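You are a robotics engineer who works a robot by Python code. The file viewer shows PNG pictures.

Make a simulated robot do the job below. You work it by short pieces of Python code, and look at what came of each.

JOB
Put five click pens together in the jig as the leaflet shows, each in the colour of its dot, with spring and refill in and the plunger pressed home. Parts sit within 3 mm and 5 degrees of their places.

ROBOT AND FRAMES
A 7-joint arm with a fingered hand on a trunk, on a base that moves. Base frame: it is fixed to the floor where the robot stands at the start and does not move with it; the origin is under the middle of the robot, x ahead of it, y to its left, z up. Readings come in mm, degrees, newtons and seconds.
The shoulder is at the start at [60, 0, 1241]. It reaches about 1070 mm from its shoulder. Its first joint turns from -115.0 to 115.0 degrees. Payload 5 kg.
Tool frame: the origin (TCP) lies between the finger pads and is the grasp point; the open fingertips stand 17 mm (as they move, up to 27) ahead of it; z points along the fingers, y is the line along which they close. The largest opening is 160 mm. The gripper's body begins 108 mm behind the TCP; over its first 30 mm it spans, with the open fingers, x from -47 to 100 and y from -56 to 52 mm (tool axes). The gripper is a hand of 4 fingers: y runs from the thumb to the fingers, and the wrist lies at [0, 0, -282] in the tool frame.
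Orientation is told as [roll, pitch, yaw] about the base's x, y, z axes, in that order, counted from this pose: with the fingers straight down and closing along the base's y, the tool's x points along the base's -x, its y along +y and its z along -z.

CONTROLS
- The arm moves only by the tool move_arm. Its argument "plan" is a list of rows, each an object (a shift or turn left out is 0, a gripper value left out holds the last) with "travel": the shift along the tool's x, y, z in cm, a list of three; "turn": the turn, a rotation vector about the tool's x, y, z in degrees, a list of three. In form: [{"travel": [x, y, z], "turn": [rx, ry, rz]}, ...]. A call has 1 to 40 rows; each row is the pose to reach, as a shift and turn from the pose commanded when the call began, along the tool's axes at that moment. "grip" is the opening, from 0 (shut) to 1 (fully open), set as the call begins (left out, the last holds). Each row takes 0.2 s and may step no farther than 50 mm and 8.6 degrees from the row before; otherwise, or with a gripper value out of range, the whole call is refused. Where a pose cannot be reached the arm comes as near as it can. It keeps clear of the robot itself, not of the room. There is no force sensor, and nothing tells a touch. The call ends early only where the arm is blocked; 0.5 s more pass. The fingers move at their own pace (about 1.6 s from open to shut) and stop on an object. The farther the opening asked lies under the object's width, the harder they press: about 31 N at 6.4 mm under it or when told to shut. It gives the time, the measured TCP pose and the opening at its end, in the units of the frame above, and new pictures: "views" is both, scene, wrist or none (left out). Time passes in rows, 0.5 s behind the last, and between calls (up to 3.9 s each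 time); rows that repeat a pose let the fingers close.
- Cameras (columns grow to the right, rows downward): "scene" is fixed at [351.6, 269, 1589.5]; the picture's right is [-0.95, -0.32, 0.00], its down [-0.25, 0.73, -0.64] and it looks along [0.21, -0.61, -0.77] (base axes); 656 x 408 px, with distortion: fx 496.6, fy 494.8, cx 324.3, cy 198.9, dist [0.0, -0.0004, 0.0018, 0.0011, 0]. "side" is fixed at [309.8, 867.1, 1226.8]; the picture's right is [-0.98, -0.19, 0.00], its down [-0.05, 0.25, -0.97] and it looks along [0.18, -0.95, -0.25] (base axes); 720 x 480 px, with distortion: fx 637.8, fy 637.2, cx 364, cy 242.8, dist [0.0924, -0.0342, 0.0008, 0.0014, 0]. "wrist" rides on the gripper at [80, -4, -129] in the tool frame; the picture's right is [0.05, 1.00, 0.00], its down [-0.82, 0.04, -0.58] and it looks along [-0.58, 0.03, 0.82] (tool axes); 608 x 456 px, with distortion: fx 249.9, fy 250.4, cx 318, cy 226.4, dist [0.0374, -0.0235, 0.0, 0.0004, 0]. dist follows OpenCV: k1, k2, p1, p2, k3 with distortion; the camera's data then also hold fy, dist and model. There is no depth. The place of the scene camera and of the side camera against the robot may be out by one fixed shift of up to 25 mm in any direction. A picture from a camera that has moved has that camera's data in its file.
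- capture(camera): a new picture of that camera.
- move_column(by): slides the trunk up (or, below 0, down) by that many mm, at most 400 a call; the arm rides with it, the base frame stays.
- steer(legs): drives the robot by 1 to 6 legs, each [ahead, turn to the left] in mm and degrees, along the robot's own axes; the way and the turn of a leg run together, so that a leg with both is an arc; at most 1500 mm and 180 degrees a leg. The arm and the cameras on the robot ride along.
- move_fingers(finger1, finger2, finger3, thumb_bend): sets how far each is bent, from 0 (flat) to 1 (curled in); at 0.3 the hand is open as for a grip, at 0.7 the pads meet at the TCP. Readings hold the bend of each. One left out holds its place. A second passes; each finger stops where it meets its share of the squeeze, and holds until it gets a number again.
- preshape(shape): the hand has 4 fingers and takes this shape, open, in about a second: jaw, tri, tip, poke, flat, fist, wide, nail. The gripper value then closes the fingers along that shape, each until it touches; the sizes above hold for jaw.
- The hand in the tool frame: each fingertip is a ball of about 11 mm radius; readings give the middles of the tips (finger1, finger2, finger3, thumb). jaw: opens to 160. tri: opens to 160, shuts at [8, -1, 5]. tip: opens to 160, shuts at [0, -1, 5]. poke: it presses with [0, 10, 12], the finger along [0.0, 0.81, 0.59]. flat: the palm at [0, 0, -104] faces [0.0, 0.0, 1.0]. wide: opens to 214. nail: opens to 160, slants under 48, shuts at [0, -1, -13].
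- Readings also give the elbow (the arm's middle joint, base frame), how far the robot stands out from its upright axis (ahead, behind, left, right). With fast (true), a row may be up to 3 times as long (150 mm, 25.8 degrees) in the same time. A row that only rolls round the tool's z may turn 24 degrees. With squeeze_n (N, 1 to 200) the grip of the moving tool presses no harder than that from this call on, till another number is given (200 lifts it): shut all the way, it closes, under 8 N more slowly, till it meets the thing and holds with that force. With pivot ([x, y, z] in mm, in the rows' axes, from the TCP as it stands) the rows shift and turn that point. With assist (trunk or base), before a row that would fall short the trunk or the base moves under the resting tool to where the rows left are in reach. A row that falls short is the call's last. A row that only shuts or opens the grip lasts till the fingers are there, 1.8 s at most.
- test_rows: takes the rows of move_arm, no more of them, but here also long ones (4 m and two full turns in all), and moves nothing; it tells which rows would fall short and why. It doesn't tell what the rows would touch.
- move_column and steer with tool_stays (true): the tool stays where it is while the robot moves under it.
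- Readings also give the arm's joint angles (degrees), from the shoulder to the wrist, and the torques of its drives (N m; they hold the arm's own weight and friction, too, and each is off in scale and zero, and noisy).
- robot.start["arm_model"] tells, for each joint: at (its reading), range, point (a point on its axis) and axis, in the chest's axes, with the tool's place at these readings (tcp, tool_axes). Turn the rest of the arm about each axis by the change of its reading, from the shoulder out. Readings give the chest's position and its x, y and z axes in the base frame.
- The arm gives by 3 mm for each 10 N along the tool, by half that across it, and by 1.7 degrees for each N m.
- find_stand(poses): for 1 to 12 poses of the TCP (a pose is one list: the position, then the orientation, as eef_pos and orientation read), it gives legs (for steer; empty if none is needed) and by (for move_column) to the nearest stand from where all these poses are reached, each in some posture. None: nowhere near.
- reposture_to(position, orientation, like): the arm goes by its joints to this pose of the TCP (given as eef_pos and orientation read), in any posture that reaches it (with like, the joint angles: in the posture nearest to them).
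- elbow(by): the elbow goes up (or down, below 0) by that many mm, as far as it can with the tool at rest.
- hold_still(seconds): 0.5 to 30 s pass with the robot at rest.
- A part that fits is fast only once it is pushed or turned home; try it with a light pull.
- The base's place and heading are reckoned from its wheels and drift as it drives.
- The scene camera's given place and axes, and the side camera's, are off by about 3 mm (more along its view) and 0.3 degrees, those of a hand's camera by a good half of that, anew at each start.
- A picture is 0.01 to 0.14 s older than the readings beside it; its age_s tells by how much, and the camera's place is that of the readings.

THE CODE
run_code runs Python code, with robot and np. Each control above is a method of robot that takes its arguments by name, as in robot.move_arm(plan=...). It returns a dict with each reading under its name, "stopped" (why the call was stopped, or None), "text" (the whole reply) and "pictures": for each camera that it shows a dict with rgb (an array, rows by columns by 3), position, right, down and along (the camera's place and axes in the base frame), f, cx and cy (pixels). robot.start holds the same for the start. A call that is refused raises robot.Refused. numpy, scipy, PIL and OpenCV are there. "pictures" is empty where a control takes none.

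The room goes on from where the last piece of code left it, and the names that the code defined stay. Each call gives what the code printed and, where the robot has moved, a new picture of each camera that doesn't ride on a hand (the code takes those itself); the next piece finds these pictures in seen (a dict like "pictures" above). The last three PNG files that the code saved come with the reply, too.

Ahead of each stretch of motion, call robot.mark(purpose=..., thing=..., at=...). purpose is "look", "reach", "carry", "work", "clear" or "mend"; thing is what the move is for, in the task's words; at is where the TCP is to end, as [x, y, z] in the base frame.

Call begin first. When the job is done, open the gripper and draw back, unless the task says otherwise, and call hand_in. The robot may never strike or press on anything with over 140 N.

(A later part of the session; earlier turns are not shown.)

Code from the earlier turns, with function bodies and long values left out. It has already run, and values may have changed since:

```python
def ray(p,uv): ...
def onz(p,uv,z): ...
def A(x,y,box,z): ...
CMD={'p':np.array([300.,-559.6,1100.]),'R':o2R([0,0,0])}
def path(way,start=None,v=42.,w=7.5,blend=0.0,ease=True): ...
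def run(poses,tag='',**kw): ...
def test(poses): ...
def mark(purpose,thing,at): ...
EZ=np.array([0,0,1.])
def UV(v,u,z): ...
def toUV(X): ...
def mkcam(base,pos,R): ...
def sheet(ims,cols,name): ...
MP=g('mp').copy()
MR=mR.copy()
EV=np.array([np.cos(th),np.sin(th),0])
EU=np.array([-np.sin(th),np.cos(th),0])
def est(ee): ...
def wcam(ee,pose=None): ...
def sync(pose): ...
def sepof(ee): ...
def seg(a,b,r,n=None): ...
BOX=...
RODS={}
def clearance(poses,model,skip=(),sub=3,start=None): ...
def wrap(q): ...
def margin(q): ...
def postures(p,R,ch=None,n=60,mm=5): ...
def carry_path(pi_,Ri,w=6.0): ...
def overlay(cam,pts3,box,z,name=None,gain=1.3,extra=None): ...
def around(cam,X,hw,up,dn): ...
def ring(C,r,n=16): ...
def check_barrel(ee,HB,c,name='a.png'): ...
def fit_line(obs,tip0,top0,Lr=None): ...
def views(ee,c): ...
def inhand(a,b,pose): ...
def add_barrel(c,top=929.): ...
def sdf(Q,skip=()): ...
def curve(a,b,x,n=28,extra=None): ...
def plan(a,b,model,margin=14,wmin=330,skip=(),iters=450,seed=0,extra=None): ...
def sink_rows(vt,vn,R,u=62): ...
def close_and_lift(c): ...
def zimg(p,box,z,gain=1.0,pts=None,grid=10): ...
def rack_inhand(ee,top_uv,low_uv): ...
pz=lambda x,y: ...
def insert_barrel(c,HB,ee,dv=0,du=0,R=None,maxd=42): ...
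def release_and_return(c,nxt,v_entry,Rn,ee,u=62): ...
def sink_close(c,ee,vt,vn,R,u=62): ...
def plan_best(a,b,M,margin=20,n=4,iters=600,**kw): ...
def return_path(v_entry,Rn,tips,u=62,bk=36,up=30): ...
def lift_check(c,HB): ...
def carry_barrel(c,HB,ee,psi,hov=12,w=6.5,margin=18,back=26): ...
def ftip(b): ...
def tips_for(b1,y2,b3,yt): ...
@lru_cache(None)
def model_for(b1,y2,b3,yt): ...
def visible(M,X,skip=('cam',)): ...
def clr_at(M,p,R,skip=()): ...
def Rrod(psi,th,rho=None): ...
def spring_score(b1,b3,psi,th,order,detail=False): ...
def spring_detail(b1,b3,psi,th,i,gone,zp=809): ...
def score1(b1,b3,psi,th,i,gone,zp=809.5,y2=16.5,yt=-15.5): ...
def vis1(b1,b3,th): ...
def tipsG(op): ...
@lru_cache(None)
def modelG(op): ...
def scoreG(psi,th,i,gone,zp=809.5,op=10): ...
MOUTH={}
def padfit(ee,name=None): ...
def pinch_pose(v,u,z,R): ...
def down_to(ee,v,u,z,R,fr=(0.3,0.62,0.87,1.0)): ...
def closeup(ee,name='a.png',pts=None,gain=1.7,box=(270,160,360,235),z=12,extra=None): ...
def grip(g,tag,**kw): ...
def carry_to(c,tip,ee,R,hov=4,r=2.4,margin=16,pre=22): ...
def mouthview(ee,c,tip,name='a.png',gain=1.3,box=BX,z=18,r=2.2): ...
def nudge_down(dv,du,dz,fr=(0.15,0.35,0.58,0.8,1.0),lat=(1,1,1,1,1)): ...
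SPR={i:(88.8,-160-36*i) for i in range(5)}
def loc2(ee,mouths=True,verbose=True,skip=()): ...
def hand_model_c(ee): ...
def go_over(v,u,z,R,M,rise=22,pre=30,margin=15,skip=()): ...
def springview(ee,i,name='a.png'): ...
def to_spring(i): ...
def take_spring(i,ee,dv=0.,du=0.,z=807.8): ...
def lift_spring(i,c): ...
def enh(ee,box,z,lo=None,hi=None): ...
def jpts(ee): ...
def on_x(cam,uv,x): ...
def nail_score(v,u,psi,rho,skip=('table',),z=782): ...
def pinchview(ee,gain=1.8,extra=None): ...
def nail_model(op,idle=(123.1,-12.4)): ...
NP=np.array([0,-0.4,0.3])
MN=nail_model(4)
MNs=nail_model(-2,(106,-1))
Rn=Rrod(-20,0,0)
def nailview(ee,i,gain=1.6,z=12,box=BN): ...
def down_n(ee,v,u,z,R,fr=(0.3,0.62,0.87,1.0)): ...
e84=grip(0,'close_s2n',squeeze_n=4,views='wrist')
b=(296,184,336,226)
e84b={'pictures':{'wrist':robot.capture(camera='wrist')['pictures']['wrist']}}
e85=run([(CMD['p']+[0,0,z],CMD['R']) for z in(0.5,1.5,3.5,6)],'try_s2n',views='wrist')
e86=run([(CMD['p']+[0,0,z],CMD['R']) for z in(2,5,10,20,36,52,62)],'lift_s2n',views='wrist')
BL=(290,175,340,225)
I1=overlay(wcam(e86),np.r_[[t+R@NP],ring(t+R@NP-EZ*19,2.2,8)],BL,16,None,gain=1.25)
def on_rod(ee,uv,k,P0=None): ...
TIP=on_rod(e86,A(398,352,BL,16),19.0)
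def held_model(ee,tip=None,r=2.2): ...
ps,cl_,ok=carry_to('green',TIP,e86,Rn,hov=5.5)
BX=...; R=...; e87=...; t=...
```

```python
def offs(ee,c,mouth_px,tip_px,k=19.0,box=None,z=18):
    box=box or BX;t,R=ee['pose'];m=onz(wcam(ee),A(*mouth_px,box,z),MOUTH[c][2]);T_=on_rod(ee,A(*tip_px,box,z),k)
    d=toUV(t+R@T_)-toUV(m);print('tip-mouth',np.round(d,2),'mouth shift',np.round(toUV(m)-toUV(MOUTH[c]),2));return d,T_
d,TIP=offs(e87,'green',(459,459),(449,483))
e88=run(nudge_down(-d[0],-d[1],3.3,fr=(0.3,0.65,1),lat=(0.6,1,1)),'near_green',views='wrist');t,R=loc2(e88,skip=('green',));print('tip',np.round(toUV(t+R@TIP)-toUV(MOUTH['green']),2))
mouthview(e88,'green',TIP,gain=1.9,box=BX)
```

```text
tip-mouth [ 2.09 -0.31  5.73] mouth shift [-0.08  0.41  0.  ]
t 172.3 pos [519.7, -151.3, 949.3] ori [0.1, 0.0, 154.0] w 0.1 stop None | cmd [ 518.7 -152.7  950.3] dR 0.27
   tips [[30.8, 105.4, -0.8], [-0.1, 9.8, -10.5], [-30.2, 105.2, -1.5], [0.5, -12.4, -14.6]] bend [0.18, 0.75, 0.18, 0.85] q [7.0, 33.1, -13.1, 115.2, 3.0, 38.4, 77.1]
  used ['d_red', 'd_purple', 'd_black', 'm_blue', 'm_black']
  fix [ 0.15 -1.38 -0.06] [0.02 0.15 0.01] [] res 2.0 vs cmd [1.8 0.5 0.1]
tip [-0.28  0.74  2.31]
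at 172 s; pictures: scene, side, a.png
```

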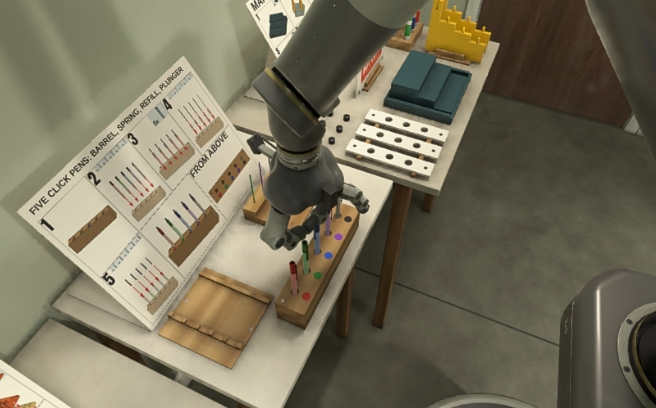

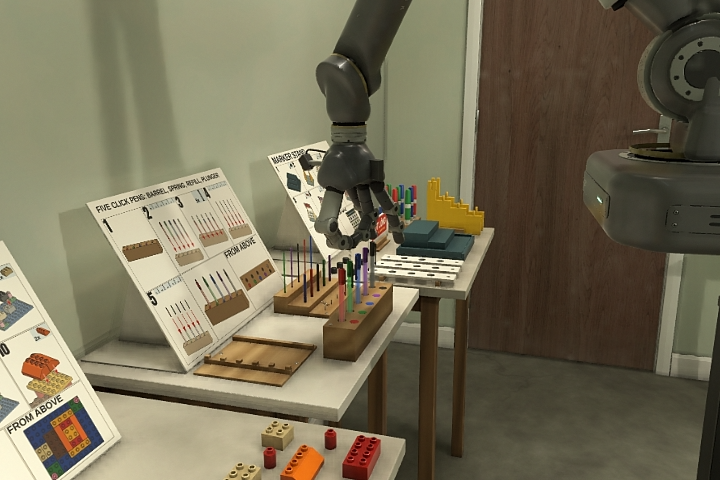

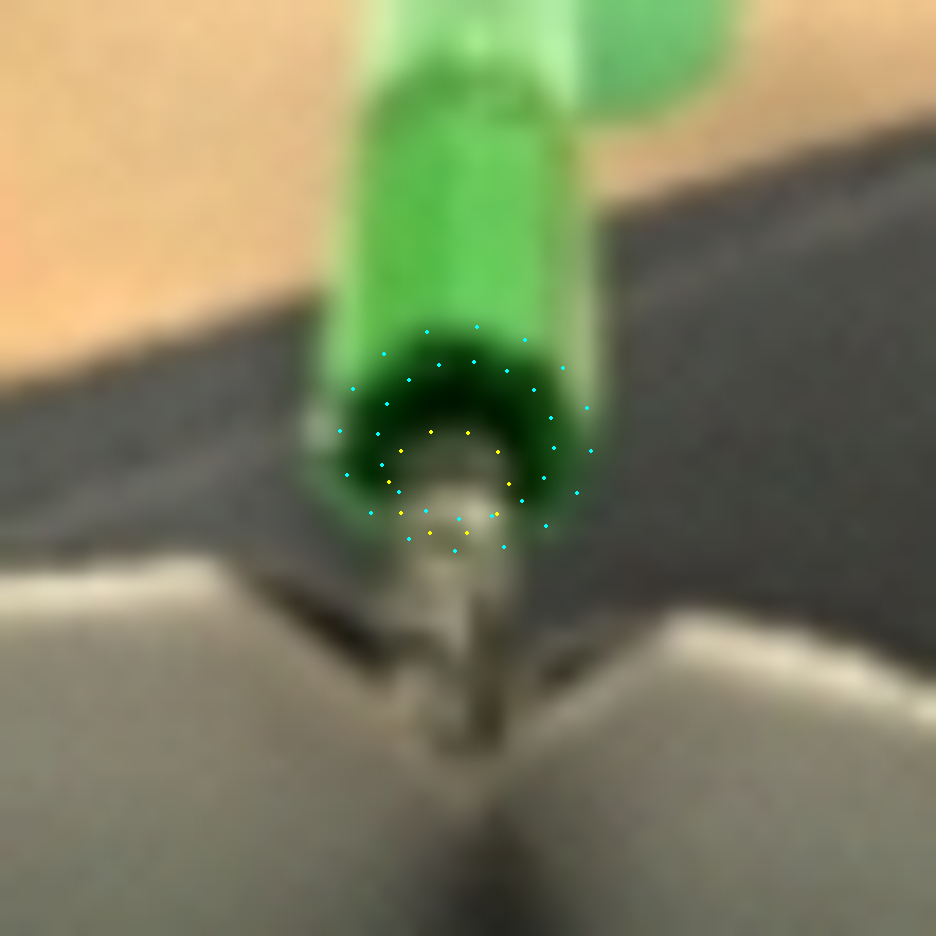

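```python
d,TIP=offs(e88,'green',(456,446),(450,483))
e89=run(nudge_down(-d[0]*0.6,-d[1]*0.6,10,fr=(0.15,0.35,0.65,1),lat=(1,1,1,1)),'in_green',views='wrist');t,R=loc2(e89,skip=('green',));print('tip',np.round(toUV(t+R@TIP)-toUV(MOUTH['green']),2),sepof(e89))
mouthview(e89,'green',TIP,gain=1.9,box=BX)
```

```text
tip-mouth [-0.22  0.29  2.31] mouth shift [-0.08  0.42  0.  ]
t 173.4 pos [518.7, -152.2, 940.3] ori [0.1, -0.1, 154.0] w 0.1 stop None | cmd [ 518.8 -152.9  940.3] dR 0.29
   tips [[30.8, 105.4, -0.8], [-0.1, 9.8, -10.5], [-30.2, 105.2, -1.5], [0.5, -12.4, -14.6]] bend [0.18, 0.75, 0.18, 0.85] q [7.4, 34.3, -12.8, 115.2, 3.9, 37.0, 77.0]
  used ['d_red', 'd_purple', 'd_black']
  fix [-0.07 -0.9   0.09] [-0.02  0.01 -0.  ] [] res 0.4 vs cmd [ 0.8  0.4 -0.1]
tip [-1.14  0.42 -7.89] 22.583400983908515
at 173 s; pictures: scene, side, a.png
```

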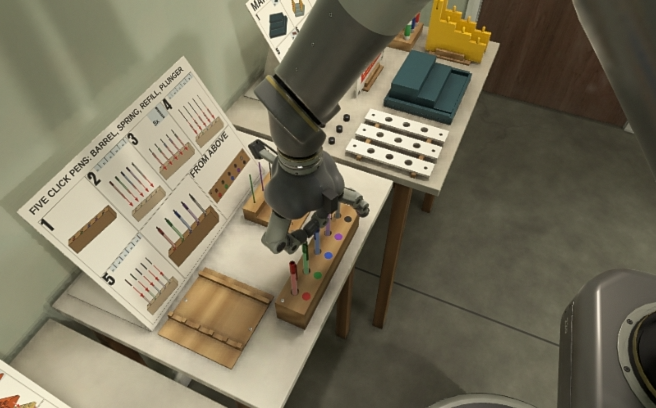

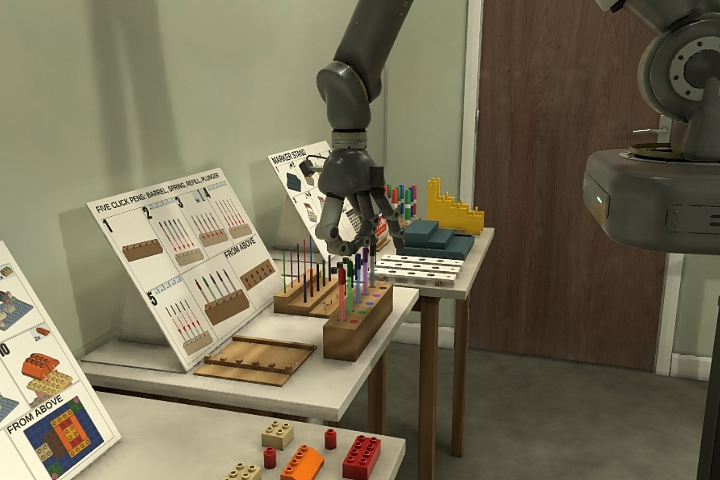

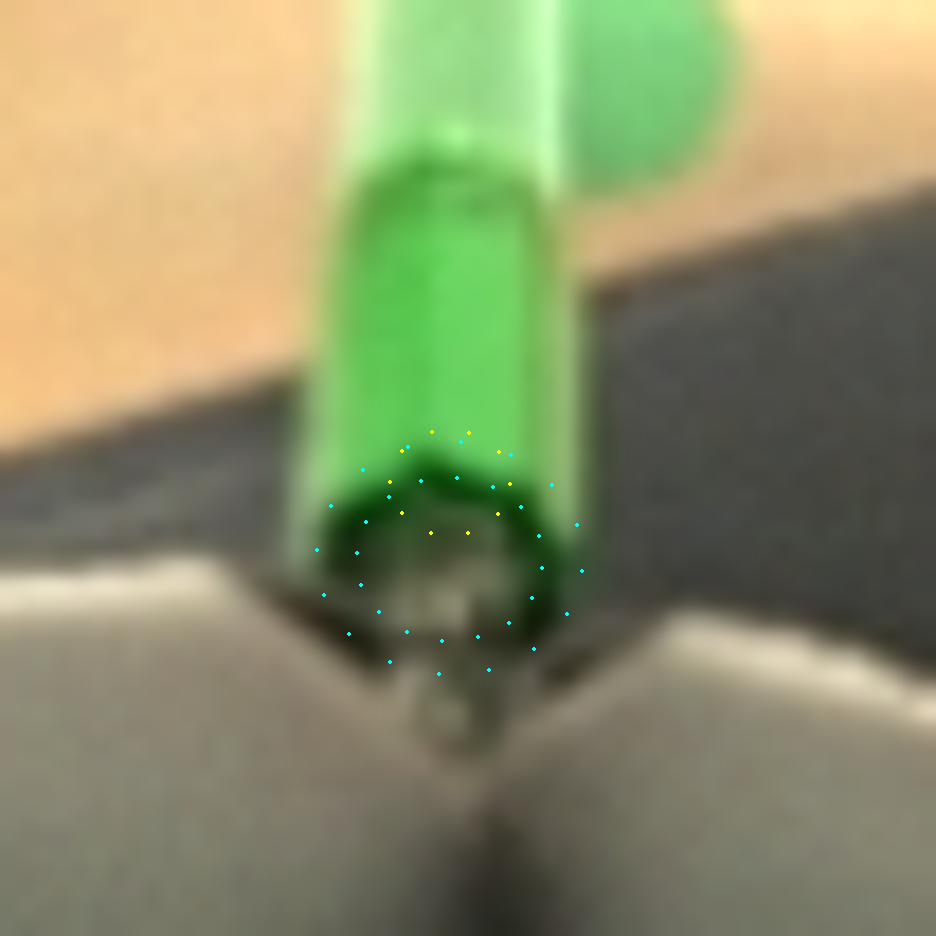

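```python
def release(c,op=4):
    mark('clear','spring',CMD['p']+[0,0,22])
    ee=grip(op/160,'rel_'+c,views='wrist');loc2(ee,skip=(c,),verbose=False)
    return ee,overlay(wcam(ee),None,BX,12,None,gain=1.9,extra=ring(MOUTH[c],4.7,12))
def go_over(v,u,z,R,M,rise=22,pre=30,margin=15,skip=(),P0=None):
    p0=CMD['p'];p1=UV(v,u,z)-R@(NP if P0 is None else P0);a=(p0+[0,0,rise],CMD['R'])
    way=plan_best(a,(p1+[0,0,pre],R),M,margin=margin,n=2,iters=400,skip=skip)
    ps=path([(p0+[0,0,6],CMD['R'],10),(a[0],a[1],24)]+way+[(p1+[0,0,10],R,22),(p1,R,10)],v=40);print(len(ps));cl_=clearance(ps[2:-2],M,start=ps[1],skip=skip);rr=test(ps)
    return ps,cl_,'every row' in rr['text']
e90,I0=release('green');I0.save('a.png')
```

```text
t 174.5 pos [518.8, -152.2, 940.5] ori [0.1, 0.0, 154.0] w 3.6 stop None | cmd [ 518.8 -152.9  940.3] dR 0.27
   tips [[29.8, 123.3, -12.2], [-0.1, 12.7, -11.0], [-30.3, 122.6, -12.6], [0.1, -13.4, -12.8]] bend [0.02, 0.73, 0.02, 0.85] q [7.4, 34.3, -12.8, 115.2, 3.9, 37.0, 77.1]
at 175 s; pictures: scene, side, a.png
```

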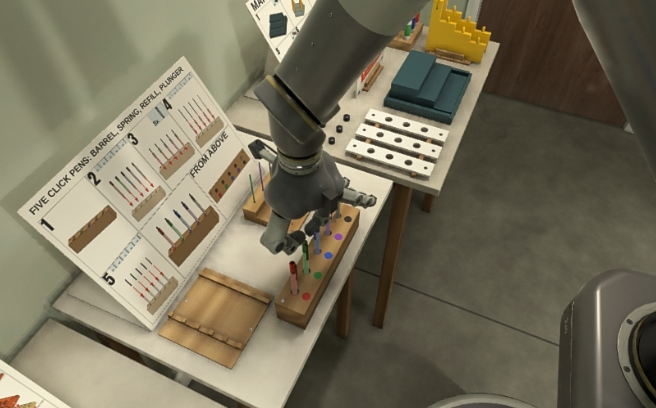

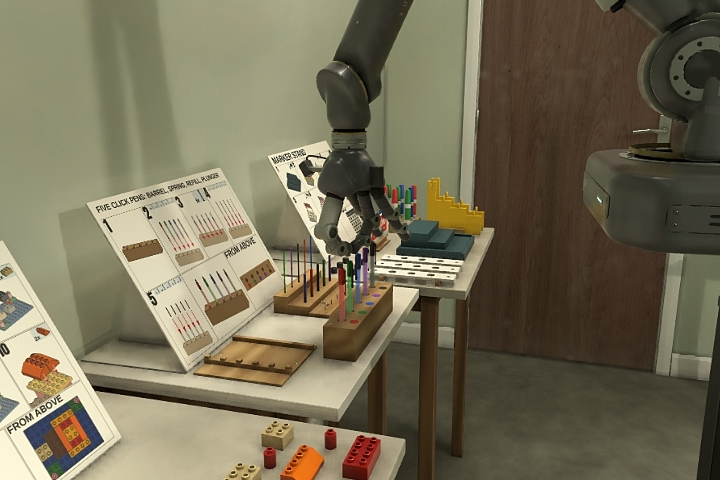

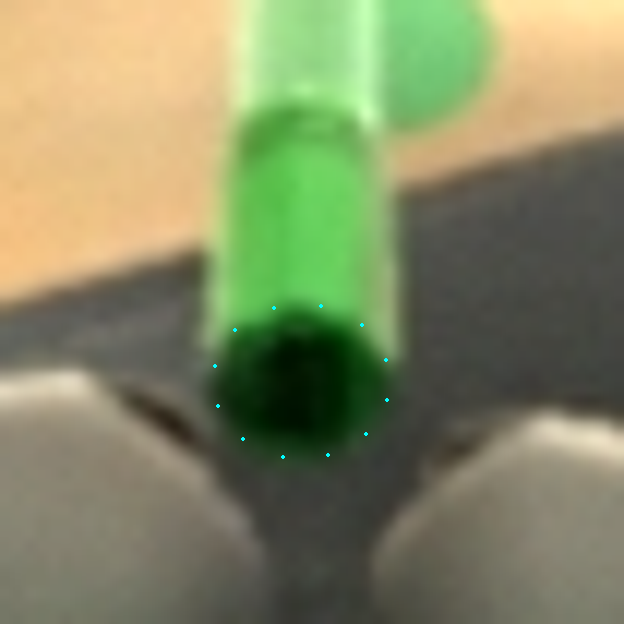

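```python
BOX['nb']=([-130,-620,750],[76,-392,800.5]);BOX['nb2']=([76,-620,750],[300,-385,797])
def to_spring(i,R):
    ps,cl_,ok=go_over(SPR[i][0]+0.2,SPR[i][1],820,R,MN)
    if ok and cl_>7:
        mark('reach','spring',UV(*SPR[i],807));ee=run(ps,'hov_s%d'%i,views='wrist');t,R_=loc2(ee);print('nail point',np.round(toUV(t+R_@NP)-[*SPR[i],0],2));nailview(ee,i,gain=1.9,z=14,box=(285,170,350,230)).save('a.png');return ee
e91=to_spring(3,Rn)
```

```text
best len 266 clr 14.8 wrist 483
11
  clear: [('th-p_black', 12.2, 6), ('f2-clip_black', 14.3, 2), ('f2-clip_purple', 14.9, 1), ('f2-b_black', 16.9, 2), ('f2-b_purple', 17.0, 1), ('nails-clip_blue', 17.3, 1)]
every row is in reach
t 177.1 pos [587.3, -382.9, 818.9] ori [0.1, -0.1, 154.0] w 3.6 stop None | cmd [ 586.9 -383.4  820.3] dR 0.29
   tips [[29.8, 124.9, -15.3], [-0.1, 12.7, -11.0], [-30.2, 121.3, -12.3], [0.1, -13.4, -12.8]] bend [0.01, 0.73, 0.03, 0.85] q [29.3, 64.3, -10.8, 75.3, 1.6, 48.8, 58.3]
  used ['p_blue', 'p_red', 'p_black', 'p_green', 'p_purple']
  fix [-0.25 -1.72  0.86] [ 0.02 -0.01 -0.02] [] res 0.6 vs cmd [ 0.4 -1.6  0.3]
nail point [  0.6   -1.64 820.33]
at 177 s; pictures: scene, side, a.png
```

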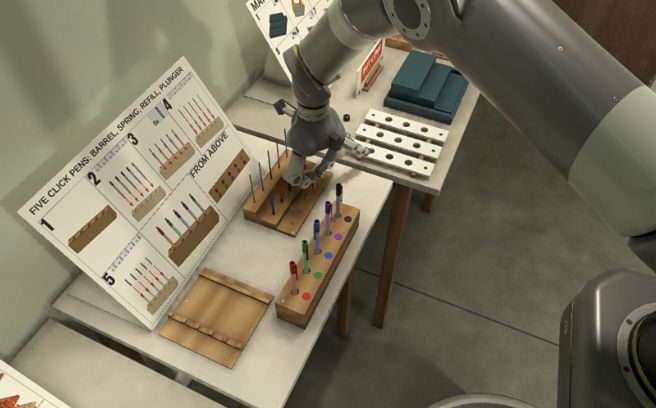

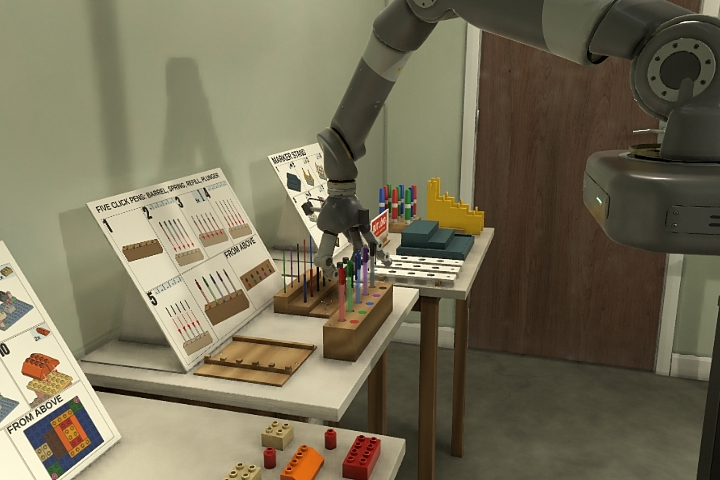

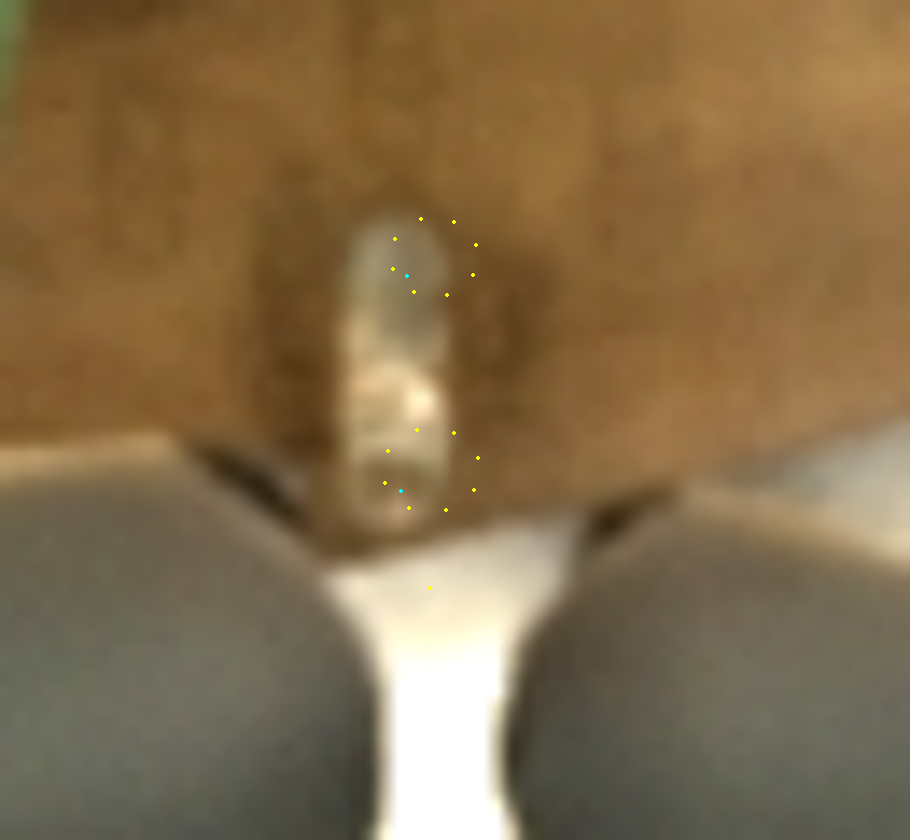

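```python
def take_n(i,ee,v,u,R,z=807.3):
    a=run(down_n(ee,v,u,z,R),'down_s%d'%i,views='wrist');t,R_=loc2(a);off=R_.T@(t+R_@NP-UV(v,u,807));print('off (tool)',np.round(off,2))
    bb=(296,184,336,226)
    if abs(off[0])>2 or abs(off[1])>2 or not -1.6<off[2]<1.3:
        enh(a,bb,16,15,170).save('a.png');print('not closing');return a,a
    b_=grip(0,'close_s%d'%i,squeeze_n=4,views='wrist');loc2(b_,verbose=False);print('sep',sepof(b_))
    sheet([enh(e,bb,16,15,170) for e in(a,b_)],2,'a.png');return a,b_
e92,e93=take_n(3,e91,89.3,-268.0,Rn)
```

```text
t 178.2 pos [586.7, -379.5, 808.7] ori [0.1, -0.1, 154.0] w 3.6 stop None | cmd [ 587.2 -383.4  807.6] dR 0.29
   tips [[29.8, 124.9, -15.3], [-0.1, 12.7, -11.0], [-30.2, 121.3, -12.3], [0.1, -13.4, -12.8]] bend [0.01, 0.73, 0.03, 0.85] q [29.2, 65.3, -10.6, 75.2, 2.3, 47.4, 58.7]
  used ['p_blue', 'p_red', 'p_black', 'p_green']
  fix [ 0.2  -1.35 -0.2 ] [ 0.02  0.   -0.01] [] res 0.3 vs cmd [-0.6  1.8  0.8]
off (tool) [-1.24 -1.5  -1.08]
t 178.9 pos [586.7, -379.6, 808.8] ori [0.1, 0.0, 154.0] w 0.0 stop None | cmd [ 587.2 -383.4  807.6] dR 0.27
   tips [[30.1, 123.2, -13.4], [0.8, 9.1, -11.0], [-30.6, 119.7, -10.7], [-0.6, -11.0, -13.7]] bend [0.03, 0.75, 0.04, 0.84] q [29.2, 65.3, -10.6, 75.2, 2.2, 47.4, 58.7]
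sep 20.328797308252156
at 179 s; pictures: scene, side, a.png
```

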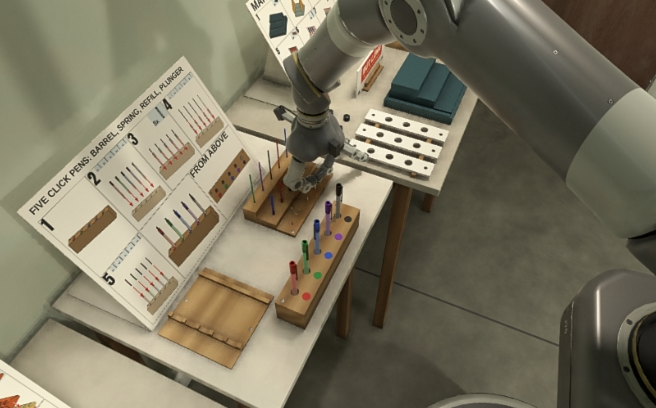

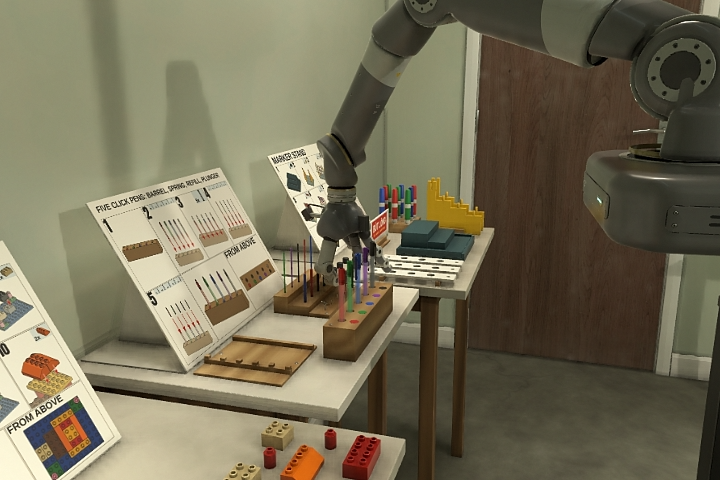

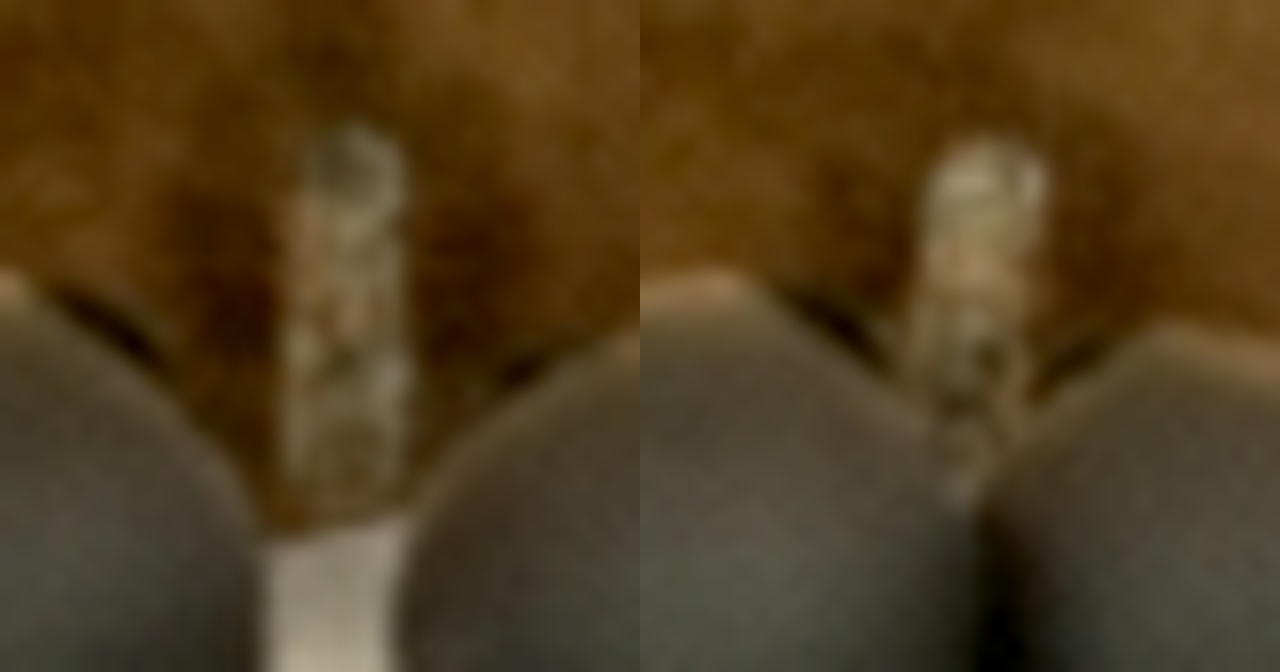

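```python
def try_lift(i,c,prev):
    mark('carry','spring',MOUTH[c]+[0,0,10])
    ee=run([(CMD['p']+[0,0,z],CMD['R']) for z in(0.7,2,4,6.5)],'try_s%d'%i,views='wrist');t,R=loc2(ee,verbose=False);print('sep',sepof(ee),np.round(toUV(t+R@NP)-[*SPR[i],0],2))
    sheet([enh(e,(296,184,336,226),16,15,170) for e in(prev,ee)],2,'a.png');return ee
e94=try_lift(3,'blue',e93)
```

```text
t 180.3 pos [585.7, -380.2, 813.7] ori [0.1, 0.0, 154.0] w 0.0 stop None | cmd [ 587.2 -383.4  814.1] dR 0.27
   tips [[29.7, 105.3, -1.2], [0.8, 9.1, -11.0], [-29.5, 110.4, -2.4], [-0.6, -11.0, -13.7]] bend [0.18, 0.75, 0.13, 0.85] q [29.9, 64.5, -9.3, 75.6, 0.2, 47.5, 60.0]
sep 20.328797308252156 [  0.13   2.09 814.17]
at 180 s; pictures: scene, side, a.png
```

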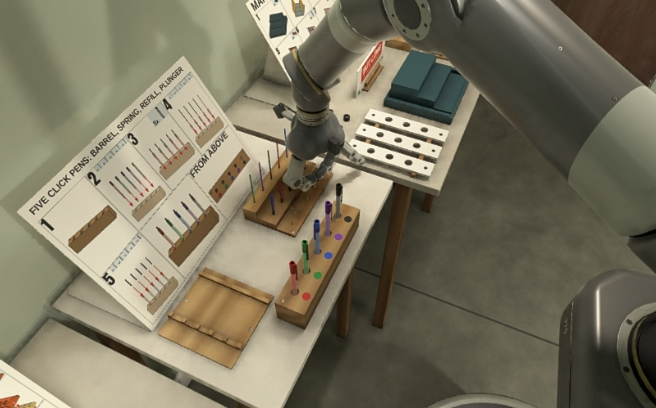

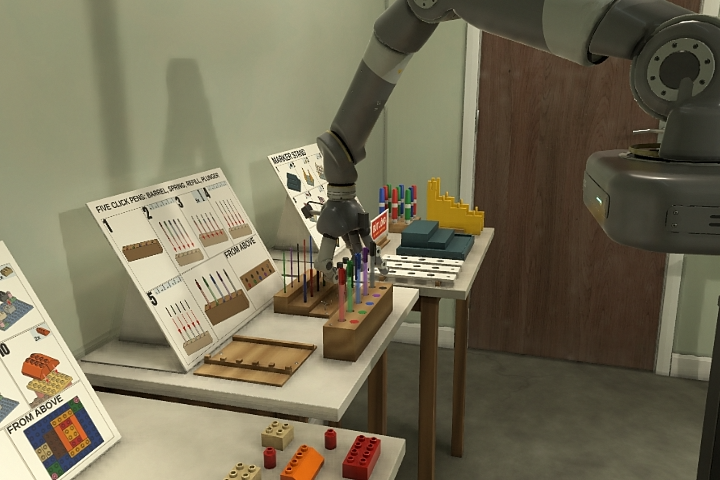

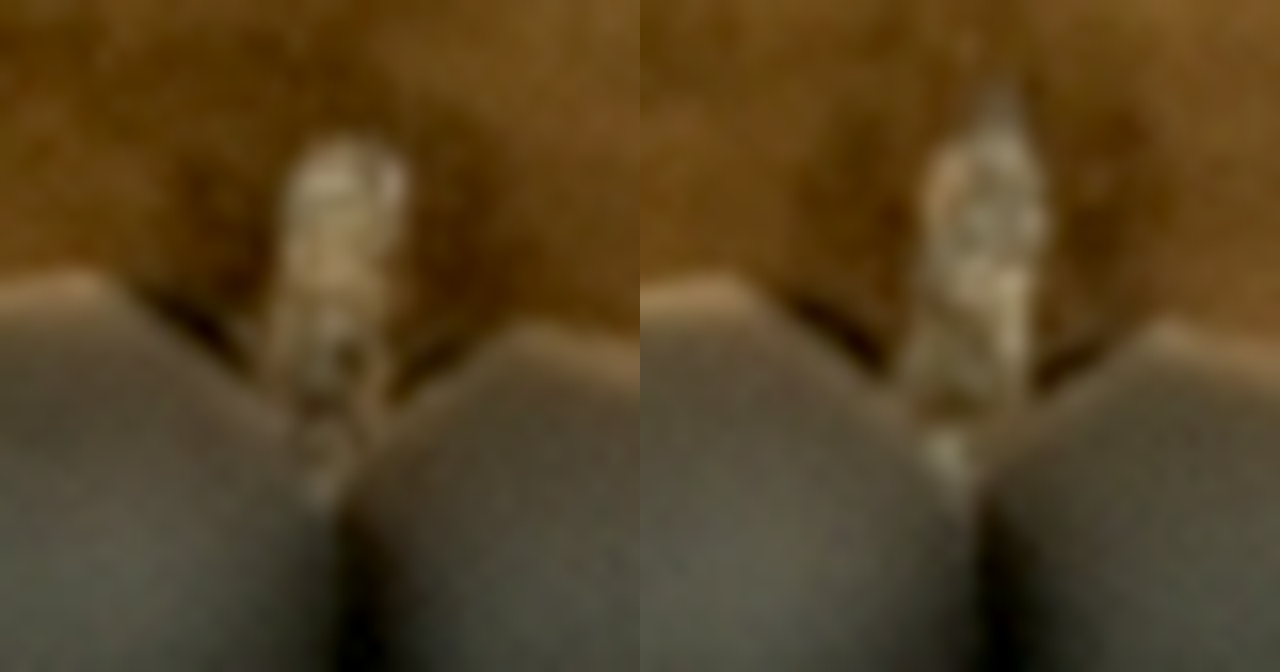

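```python
def carry_to(c,tip,ee,R,hov=5,r=2.2,margin=15,pre=22,up=(2,5,10,18),bias=(0,0)):
    M=held_model(ee,tip,r);p1=MOUTH[c]+[0,0,hov]-R@tip+bias[0]*EV+bias[1]*EU;ps0=[(CMD['p']+[0,0,z],CMD['R']) for z in up]
    a=(ps0[-1][0]+[0,0,22],CMD['R'])
    way=plan_best(a,(p1+[0,0,pre],R),M,margin=margin,n=2,iters=400)
    ps=ps0+path([(a[0],a[1],26)]+way+[(p1+[0,0,8],R,16),(p1,R,7)],v=38,start=ps0[-1]);print(len(ps));cl_=clearance(ps[len(up)+1:-2],M,start=ps[len(up)]);rr=test(ps)
    return ps,cl_,'every row' in rr['text']
def bring(i,c,ee,tip,R,**kw):
    RODS.pop('s%d'%i,None);ps,cl_,ok=carry_to(c,tip,ee,R,**kw)
    if ok and cl_>7:
        e_=run(ps,'hov_'+c,views='wrist');t,R_=loc2(e_,skip=(c,));print('tip',np.round(toUV(t+R_@tip)-toUV(MOUTH[c]),2),sepof(e_));mouthview(e_,c,tip,gain=1.8,box=BX);return e_
sync(e94['pose'])
TIP=on_rod(e94,A(346,187,(296,184,336,226),16),19.6);print(TIP)
e95=bring(3,'blue',e94,TIP,Rn)
```

```text
[ 0.61577903  0.68040926 19.8605095 ]
  best len 231 clr 15.0 wrist 497
14
  clear: [('f2-clip_black', 14.8, 3), ('part-clip_purple', 15.7, 4), ('f2-b_black', 16.8, 4), ('part-clip_blue', 17.6, 6), ('part-b_blue', 17.8, 6), ('part-b_purple', 18.5, 4)]
every row is in reach
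t 183.5 pos [514.3, -197.3, 954.4] ori [-0.2, 0.1, 154.4] w 0.0 stop None | cmd [ 516.1 -198.3  953.5] dR 0.27
   tips [[29.7, 105.3, -1.2], [0.8, 9.1, -11.0], [-29.5, 110.4, -2.4], [-0.6, -11.0, -13.7]] bend [0.19, 0.75, 0.13, 0.85] q [13.1, 33.7, -12.5, 113.2, 2.3, 39.8, 71.2]
  used ['d_black', 'm_red', 'm_purple']
  fix [ 0.34 -0.98 -0.48] [-0.02  0.03 -0.03] [] res 1.1 vs cmd [-1.4 -0.6 -0.3]
tip [-1.31 -0.51  4.73] 20.328797308252156
at 184 s; pictures: scene, side, a.png
```

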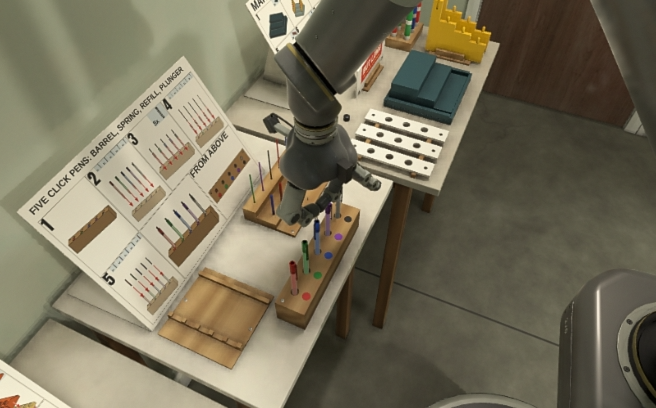

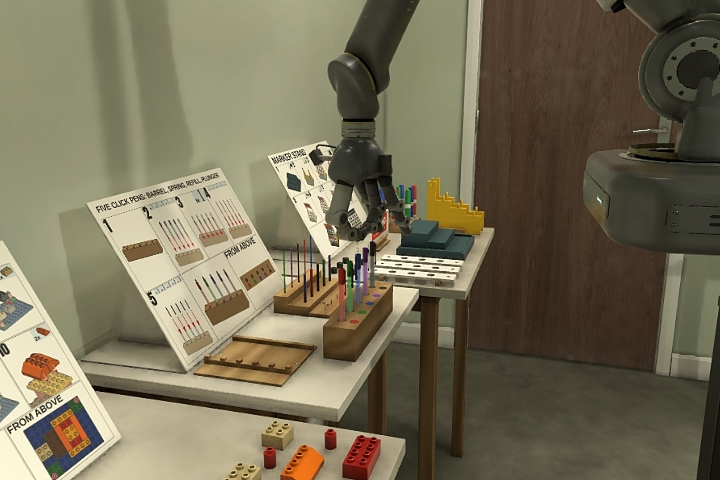

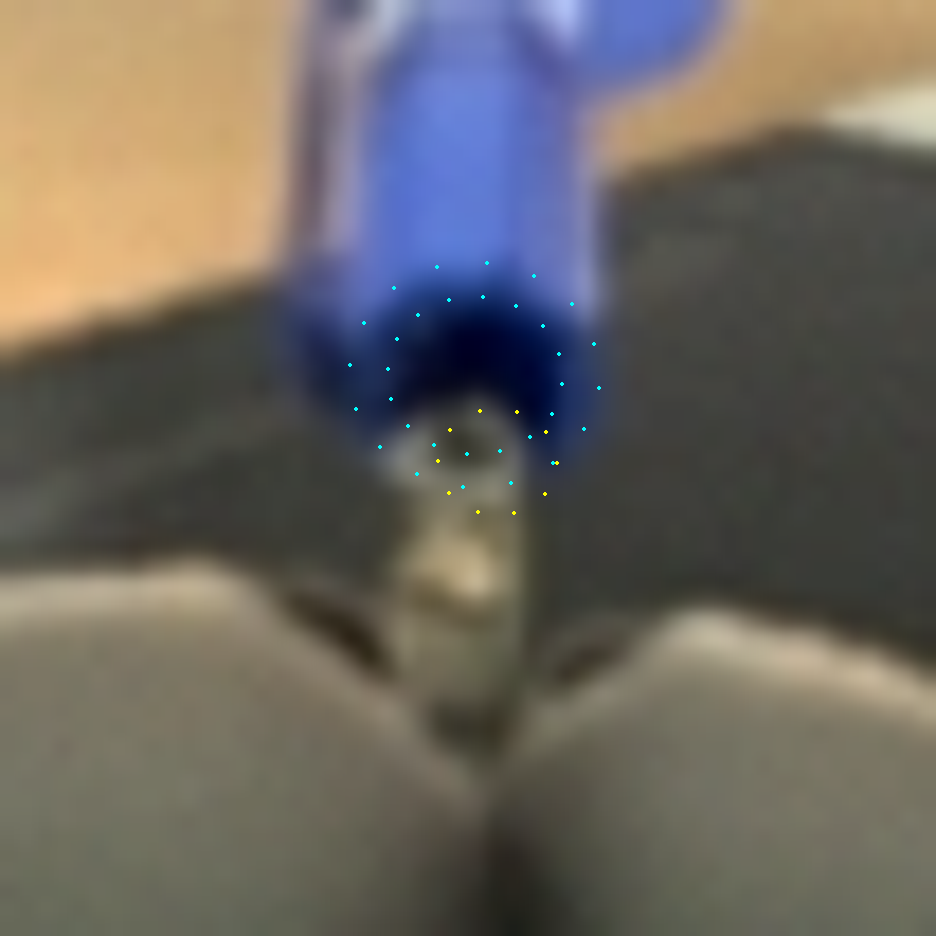

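```python
d,TIP=offs(e95,'blue',(475,380),(462,452),k=19.6)
def near(c,d,tip,h=1.9,g=1.0):
    ee=run(nudge_down(-d[0]*g,-d[1]*g,d[2]-h,fr=(0.3,0.65,1),lat=(0.6,1,1)),'near_'+c,views='wrist');t,R=loc2(ee,skip=(c,));print('tip',np.round(toUV(t+R@tip)-toUV(MOUTH[c]),2))
    mouthview(ee,c,tip,gain=1.9,box=BX);return ee
def go_in(c,d,tip,depth=8,g=0.6):
    ee=run(nudge_down(-d[0]*g,-d[1]*g,d[2]+depth,fr=(0.15,0.35,0.65,1),lat=(1,1,1,1)),'in_'+c,views='wrist');t,R=loc2(ee,skip=(c,));print('tip',np.round(toUV(t+R@tip)-toUV(MOUTH[c]),2),sepof(ee))
    mouthview(ee,c,tip,gain=1.9,box=BX);return ee
if np.hypot(*d[:2])>0.7:e96=near('blue',d,TIP)
```

```text
tip-mouth [-0.38  0.58  4.72] mouth shift [-0.14  0.04  0.  ]
at 184 s; pictures: none, as the robot has not moved
```

```python
ee=run(nudge_down(0.3,-0.55,4.7+8,fr=(0.1,0.25,0.45,0.72,1),lat=(1,1,1,1,1)),'in_blue',views='wrist');t,R=loc2(ee,skip=('blue',));print('tip',np.round(toUV(t+R@TIP)-toUV(MOUTH['blue']),2),sepof(ee))
mouthview(ee,'blue',TIP,gain=1.9,box=BX);e96=ee
```

```text
t 184.8 pos [516.0, -198.2, 939.3] ori [-0.2, 0.0, 154.5] w 0.0 stop None | cmd [ 516.3 -198.8  940.8] dR 0.32
   tips [[29.7, 105.3, -1.2], [0.8, 9.1, -11.0], [-29.5, 110.4, -2.4], [-0.6, -11.0, -13.7]] bend [0.19, 0.75, 0.13, 0.85] q [13.6, 35.3, -12.1, 112.9, 3.3, 38.4, 71.0]
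  used ['d_black', 'm_purple']
  fix [-0.73 -1.31  0.33] [-0.03  0.04 -0.02] [] res 0.9 vs cmd [-0.6 -1.5 -0.8]
tip [ 0.48 -0.92 -8.5 ] 20.328797308252156
at 185 s; pictures: scene, side, a.png
```

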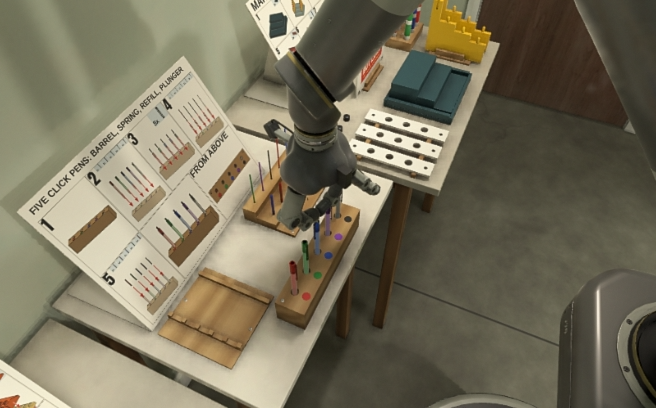

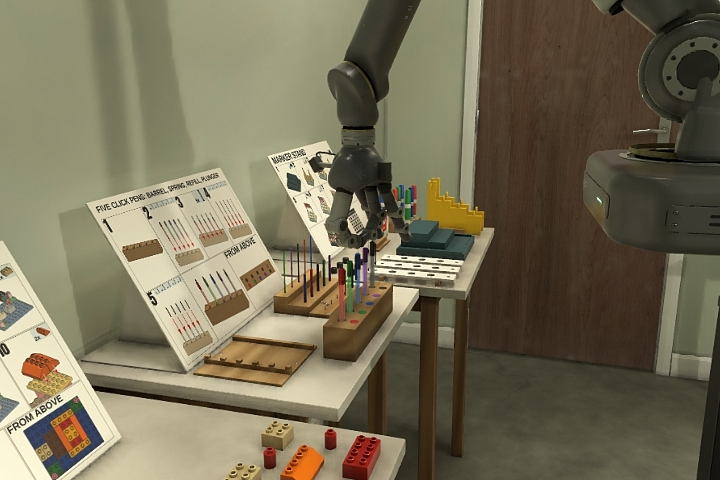

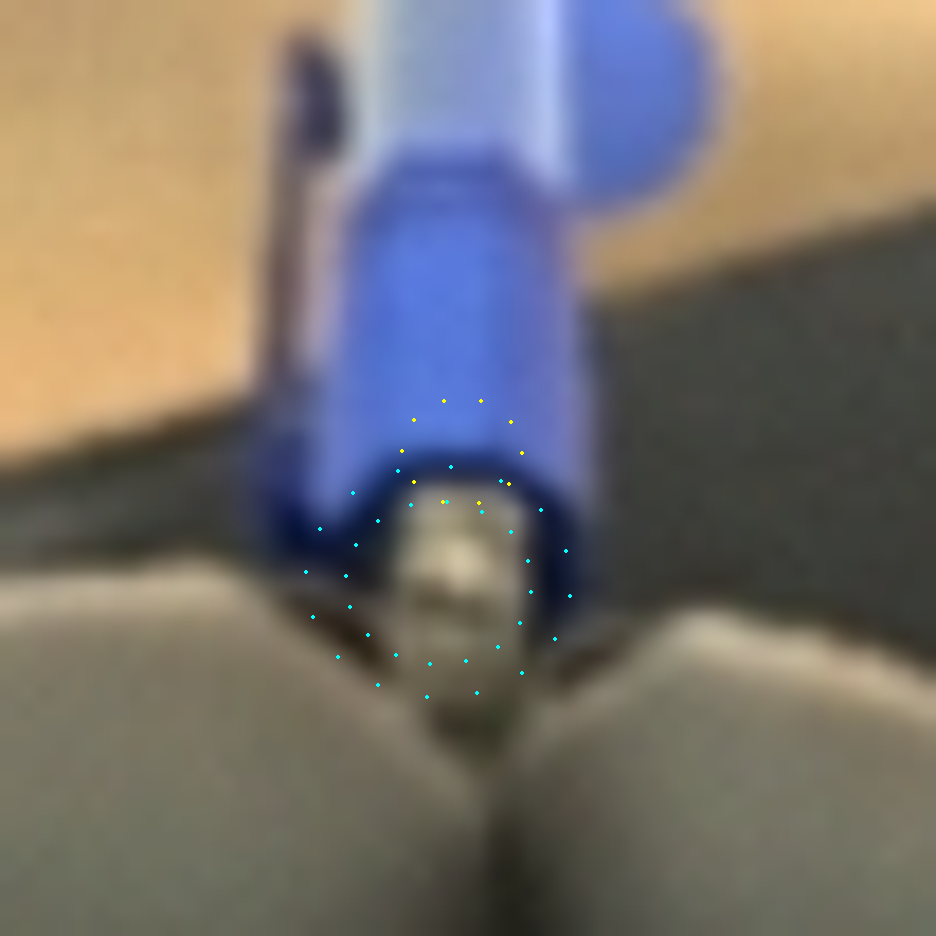

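```python
e97,I0=release('blue');I0.save('b.png')
Rn4=Rrod(-20,0,-4);p=UV(*SPR[4],806.8)-Rn4@NP
clearance([(p,Rn4)],MN,start=(p+[0,0,25],Rn4),skip=('s4','pin4'));clearance([(p,Rn4)],MNs,start=(p,Rn4),skip=('s4','pin4'))
```

```text
t 185.9 pos [516.0, -198.1, 939.6] ori [-0.2, 0.1, 154.4] w 3.4 stop None | cmd [ 516.3 -198.8  940.8] dR 0.27
   tips [[29.6, 122.7, -12.5], [-0.1, 11.3, -12.0], [-30.0, 123.9, -14.0], [0.4, -14.1, -14.5]] bend [0.02, 0.74, 0.02, 0.86] q [13.5, 35.3, -12.1, 112.9, 3.3, 38.3, 71.0]
  clear: [('th-p_black', 3.9, 0), ('th-p_green', 11.4, 0), ('th-st2', 11.9, 0), ('th-pin3', 12.6, 0), ('cam-r_blue', 14.9, 0), ('nails-st1', 17.1, 0)]
  clear: [('f3-nb', 4.6, 0), ('th-p_black', 5.2, 0), ('f1-nb', 5.4, 0), ('f1-nb2', 8.1, 0), ('th-p_green', 11.3, 0), ('th-st2', 12.0, 0)]
at 186 s; pictures: scene, side, b.png
```

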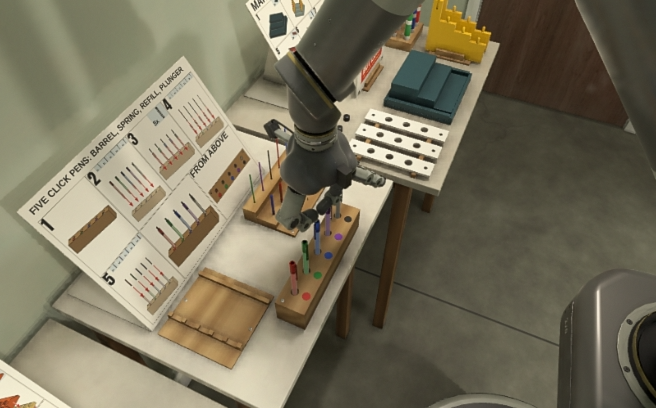

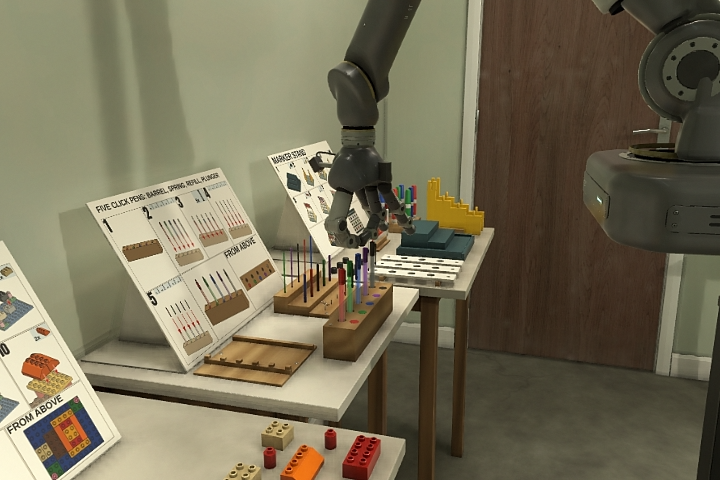

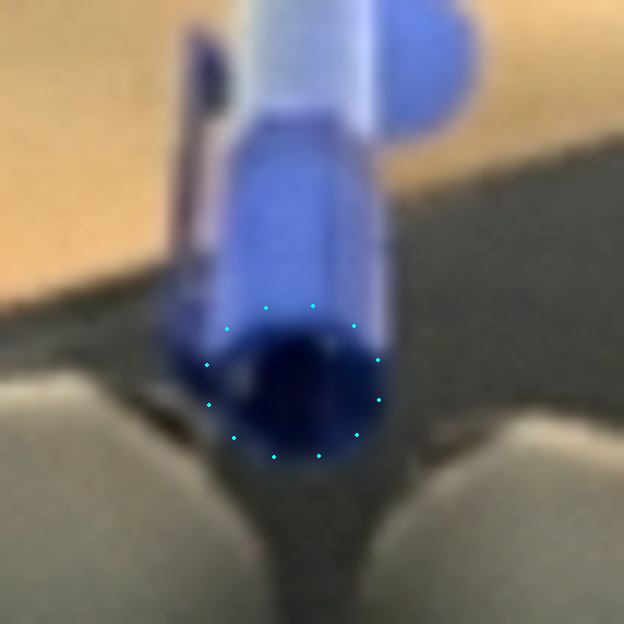

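```python
Rn4=Rrod(-14,0,-4);p=UV(*SPR[4],806.8)-Rn4@NP
clearance([(p,Rn4)],MN,start=(p+[0,0,25],Rn4),skip=('s4','pin4'));clearance([(p,Rn4)],MNs,start=(p,Rn4),skip=('s4','pin4'))
e98=to_spring(4,Rn4)
```

```text
clear: [('th-p_black', 9.5, 0), ('th-pin3', 11.3, 0), ('cam-r_blue', 13.2, 0), ('th-st2', 14.0, 0), ('th-p_green', 16.3, 0), ('nails-st1', 17.1, 0)]
  clear: [('f3-nb', 4.6, 0), ('f1-nb2', 8.1, 0), ('th-p_black', 10.4, 0), ('th-pin3', 10.8, 0), ('f1-nb', 11.6, 0), ('cam-r_blue', 13.2, 0)]
  best len 257 clr 15.5 wrist 498
11
  clear: [('f2-clip_black', 15.4, 1), ('th-p_green', 16.1, 6), ('nails-clip_purple', 16.9, 1), ('f2-b_black', 17.5, 1), ('nails-b_purple', 18.6, 0), ('f2-clip_purple', 19.3, 1)]
every row is in reach
t 188.6 pos [584.1, -419.9, 819.1] ori [3.8, -0.1, 160.4] w 3.5 stop None | cmd [ 583.3 -419.2  820.3] dR 0.27
   tips [[29.9, 125.2, -14.5], [-0.1, 11.3, -12.0], [-29.5, 122.0, -12.9], [0.4, -14.1, -14.5]] bend [0.01, 0.74, 0.02, 0.86] q [30.2, 66.1, -11.6, 71.6, -2.7, 49.3, 54.2]
  used ['p_red', 'p_black', 'p_green', 'p_purple']
  fix [-0.15 -0.61  0.1 ] [ 0.01 -0.   -0.01] [] res 0.4 vs cmd [ 0.7 -1.2 -0.9]
nail point [  0.86  -1.24 819.13]
at 189 s; pictures: scene, side, a.png
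```

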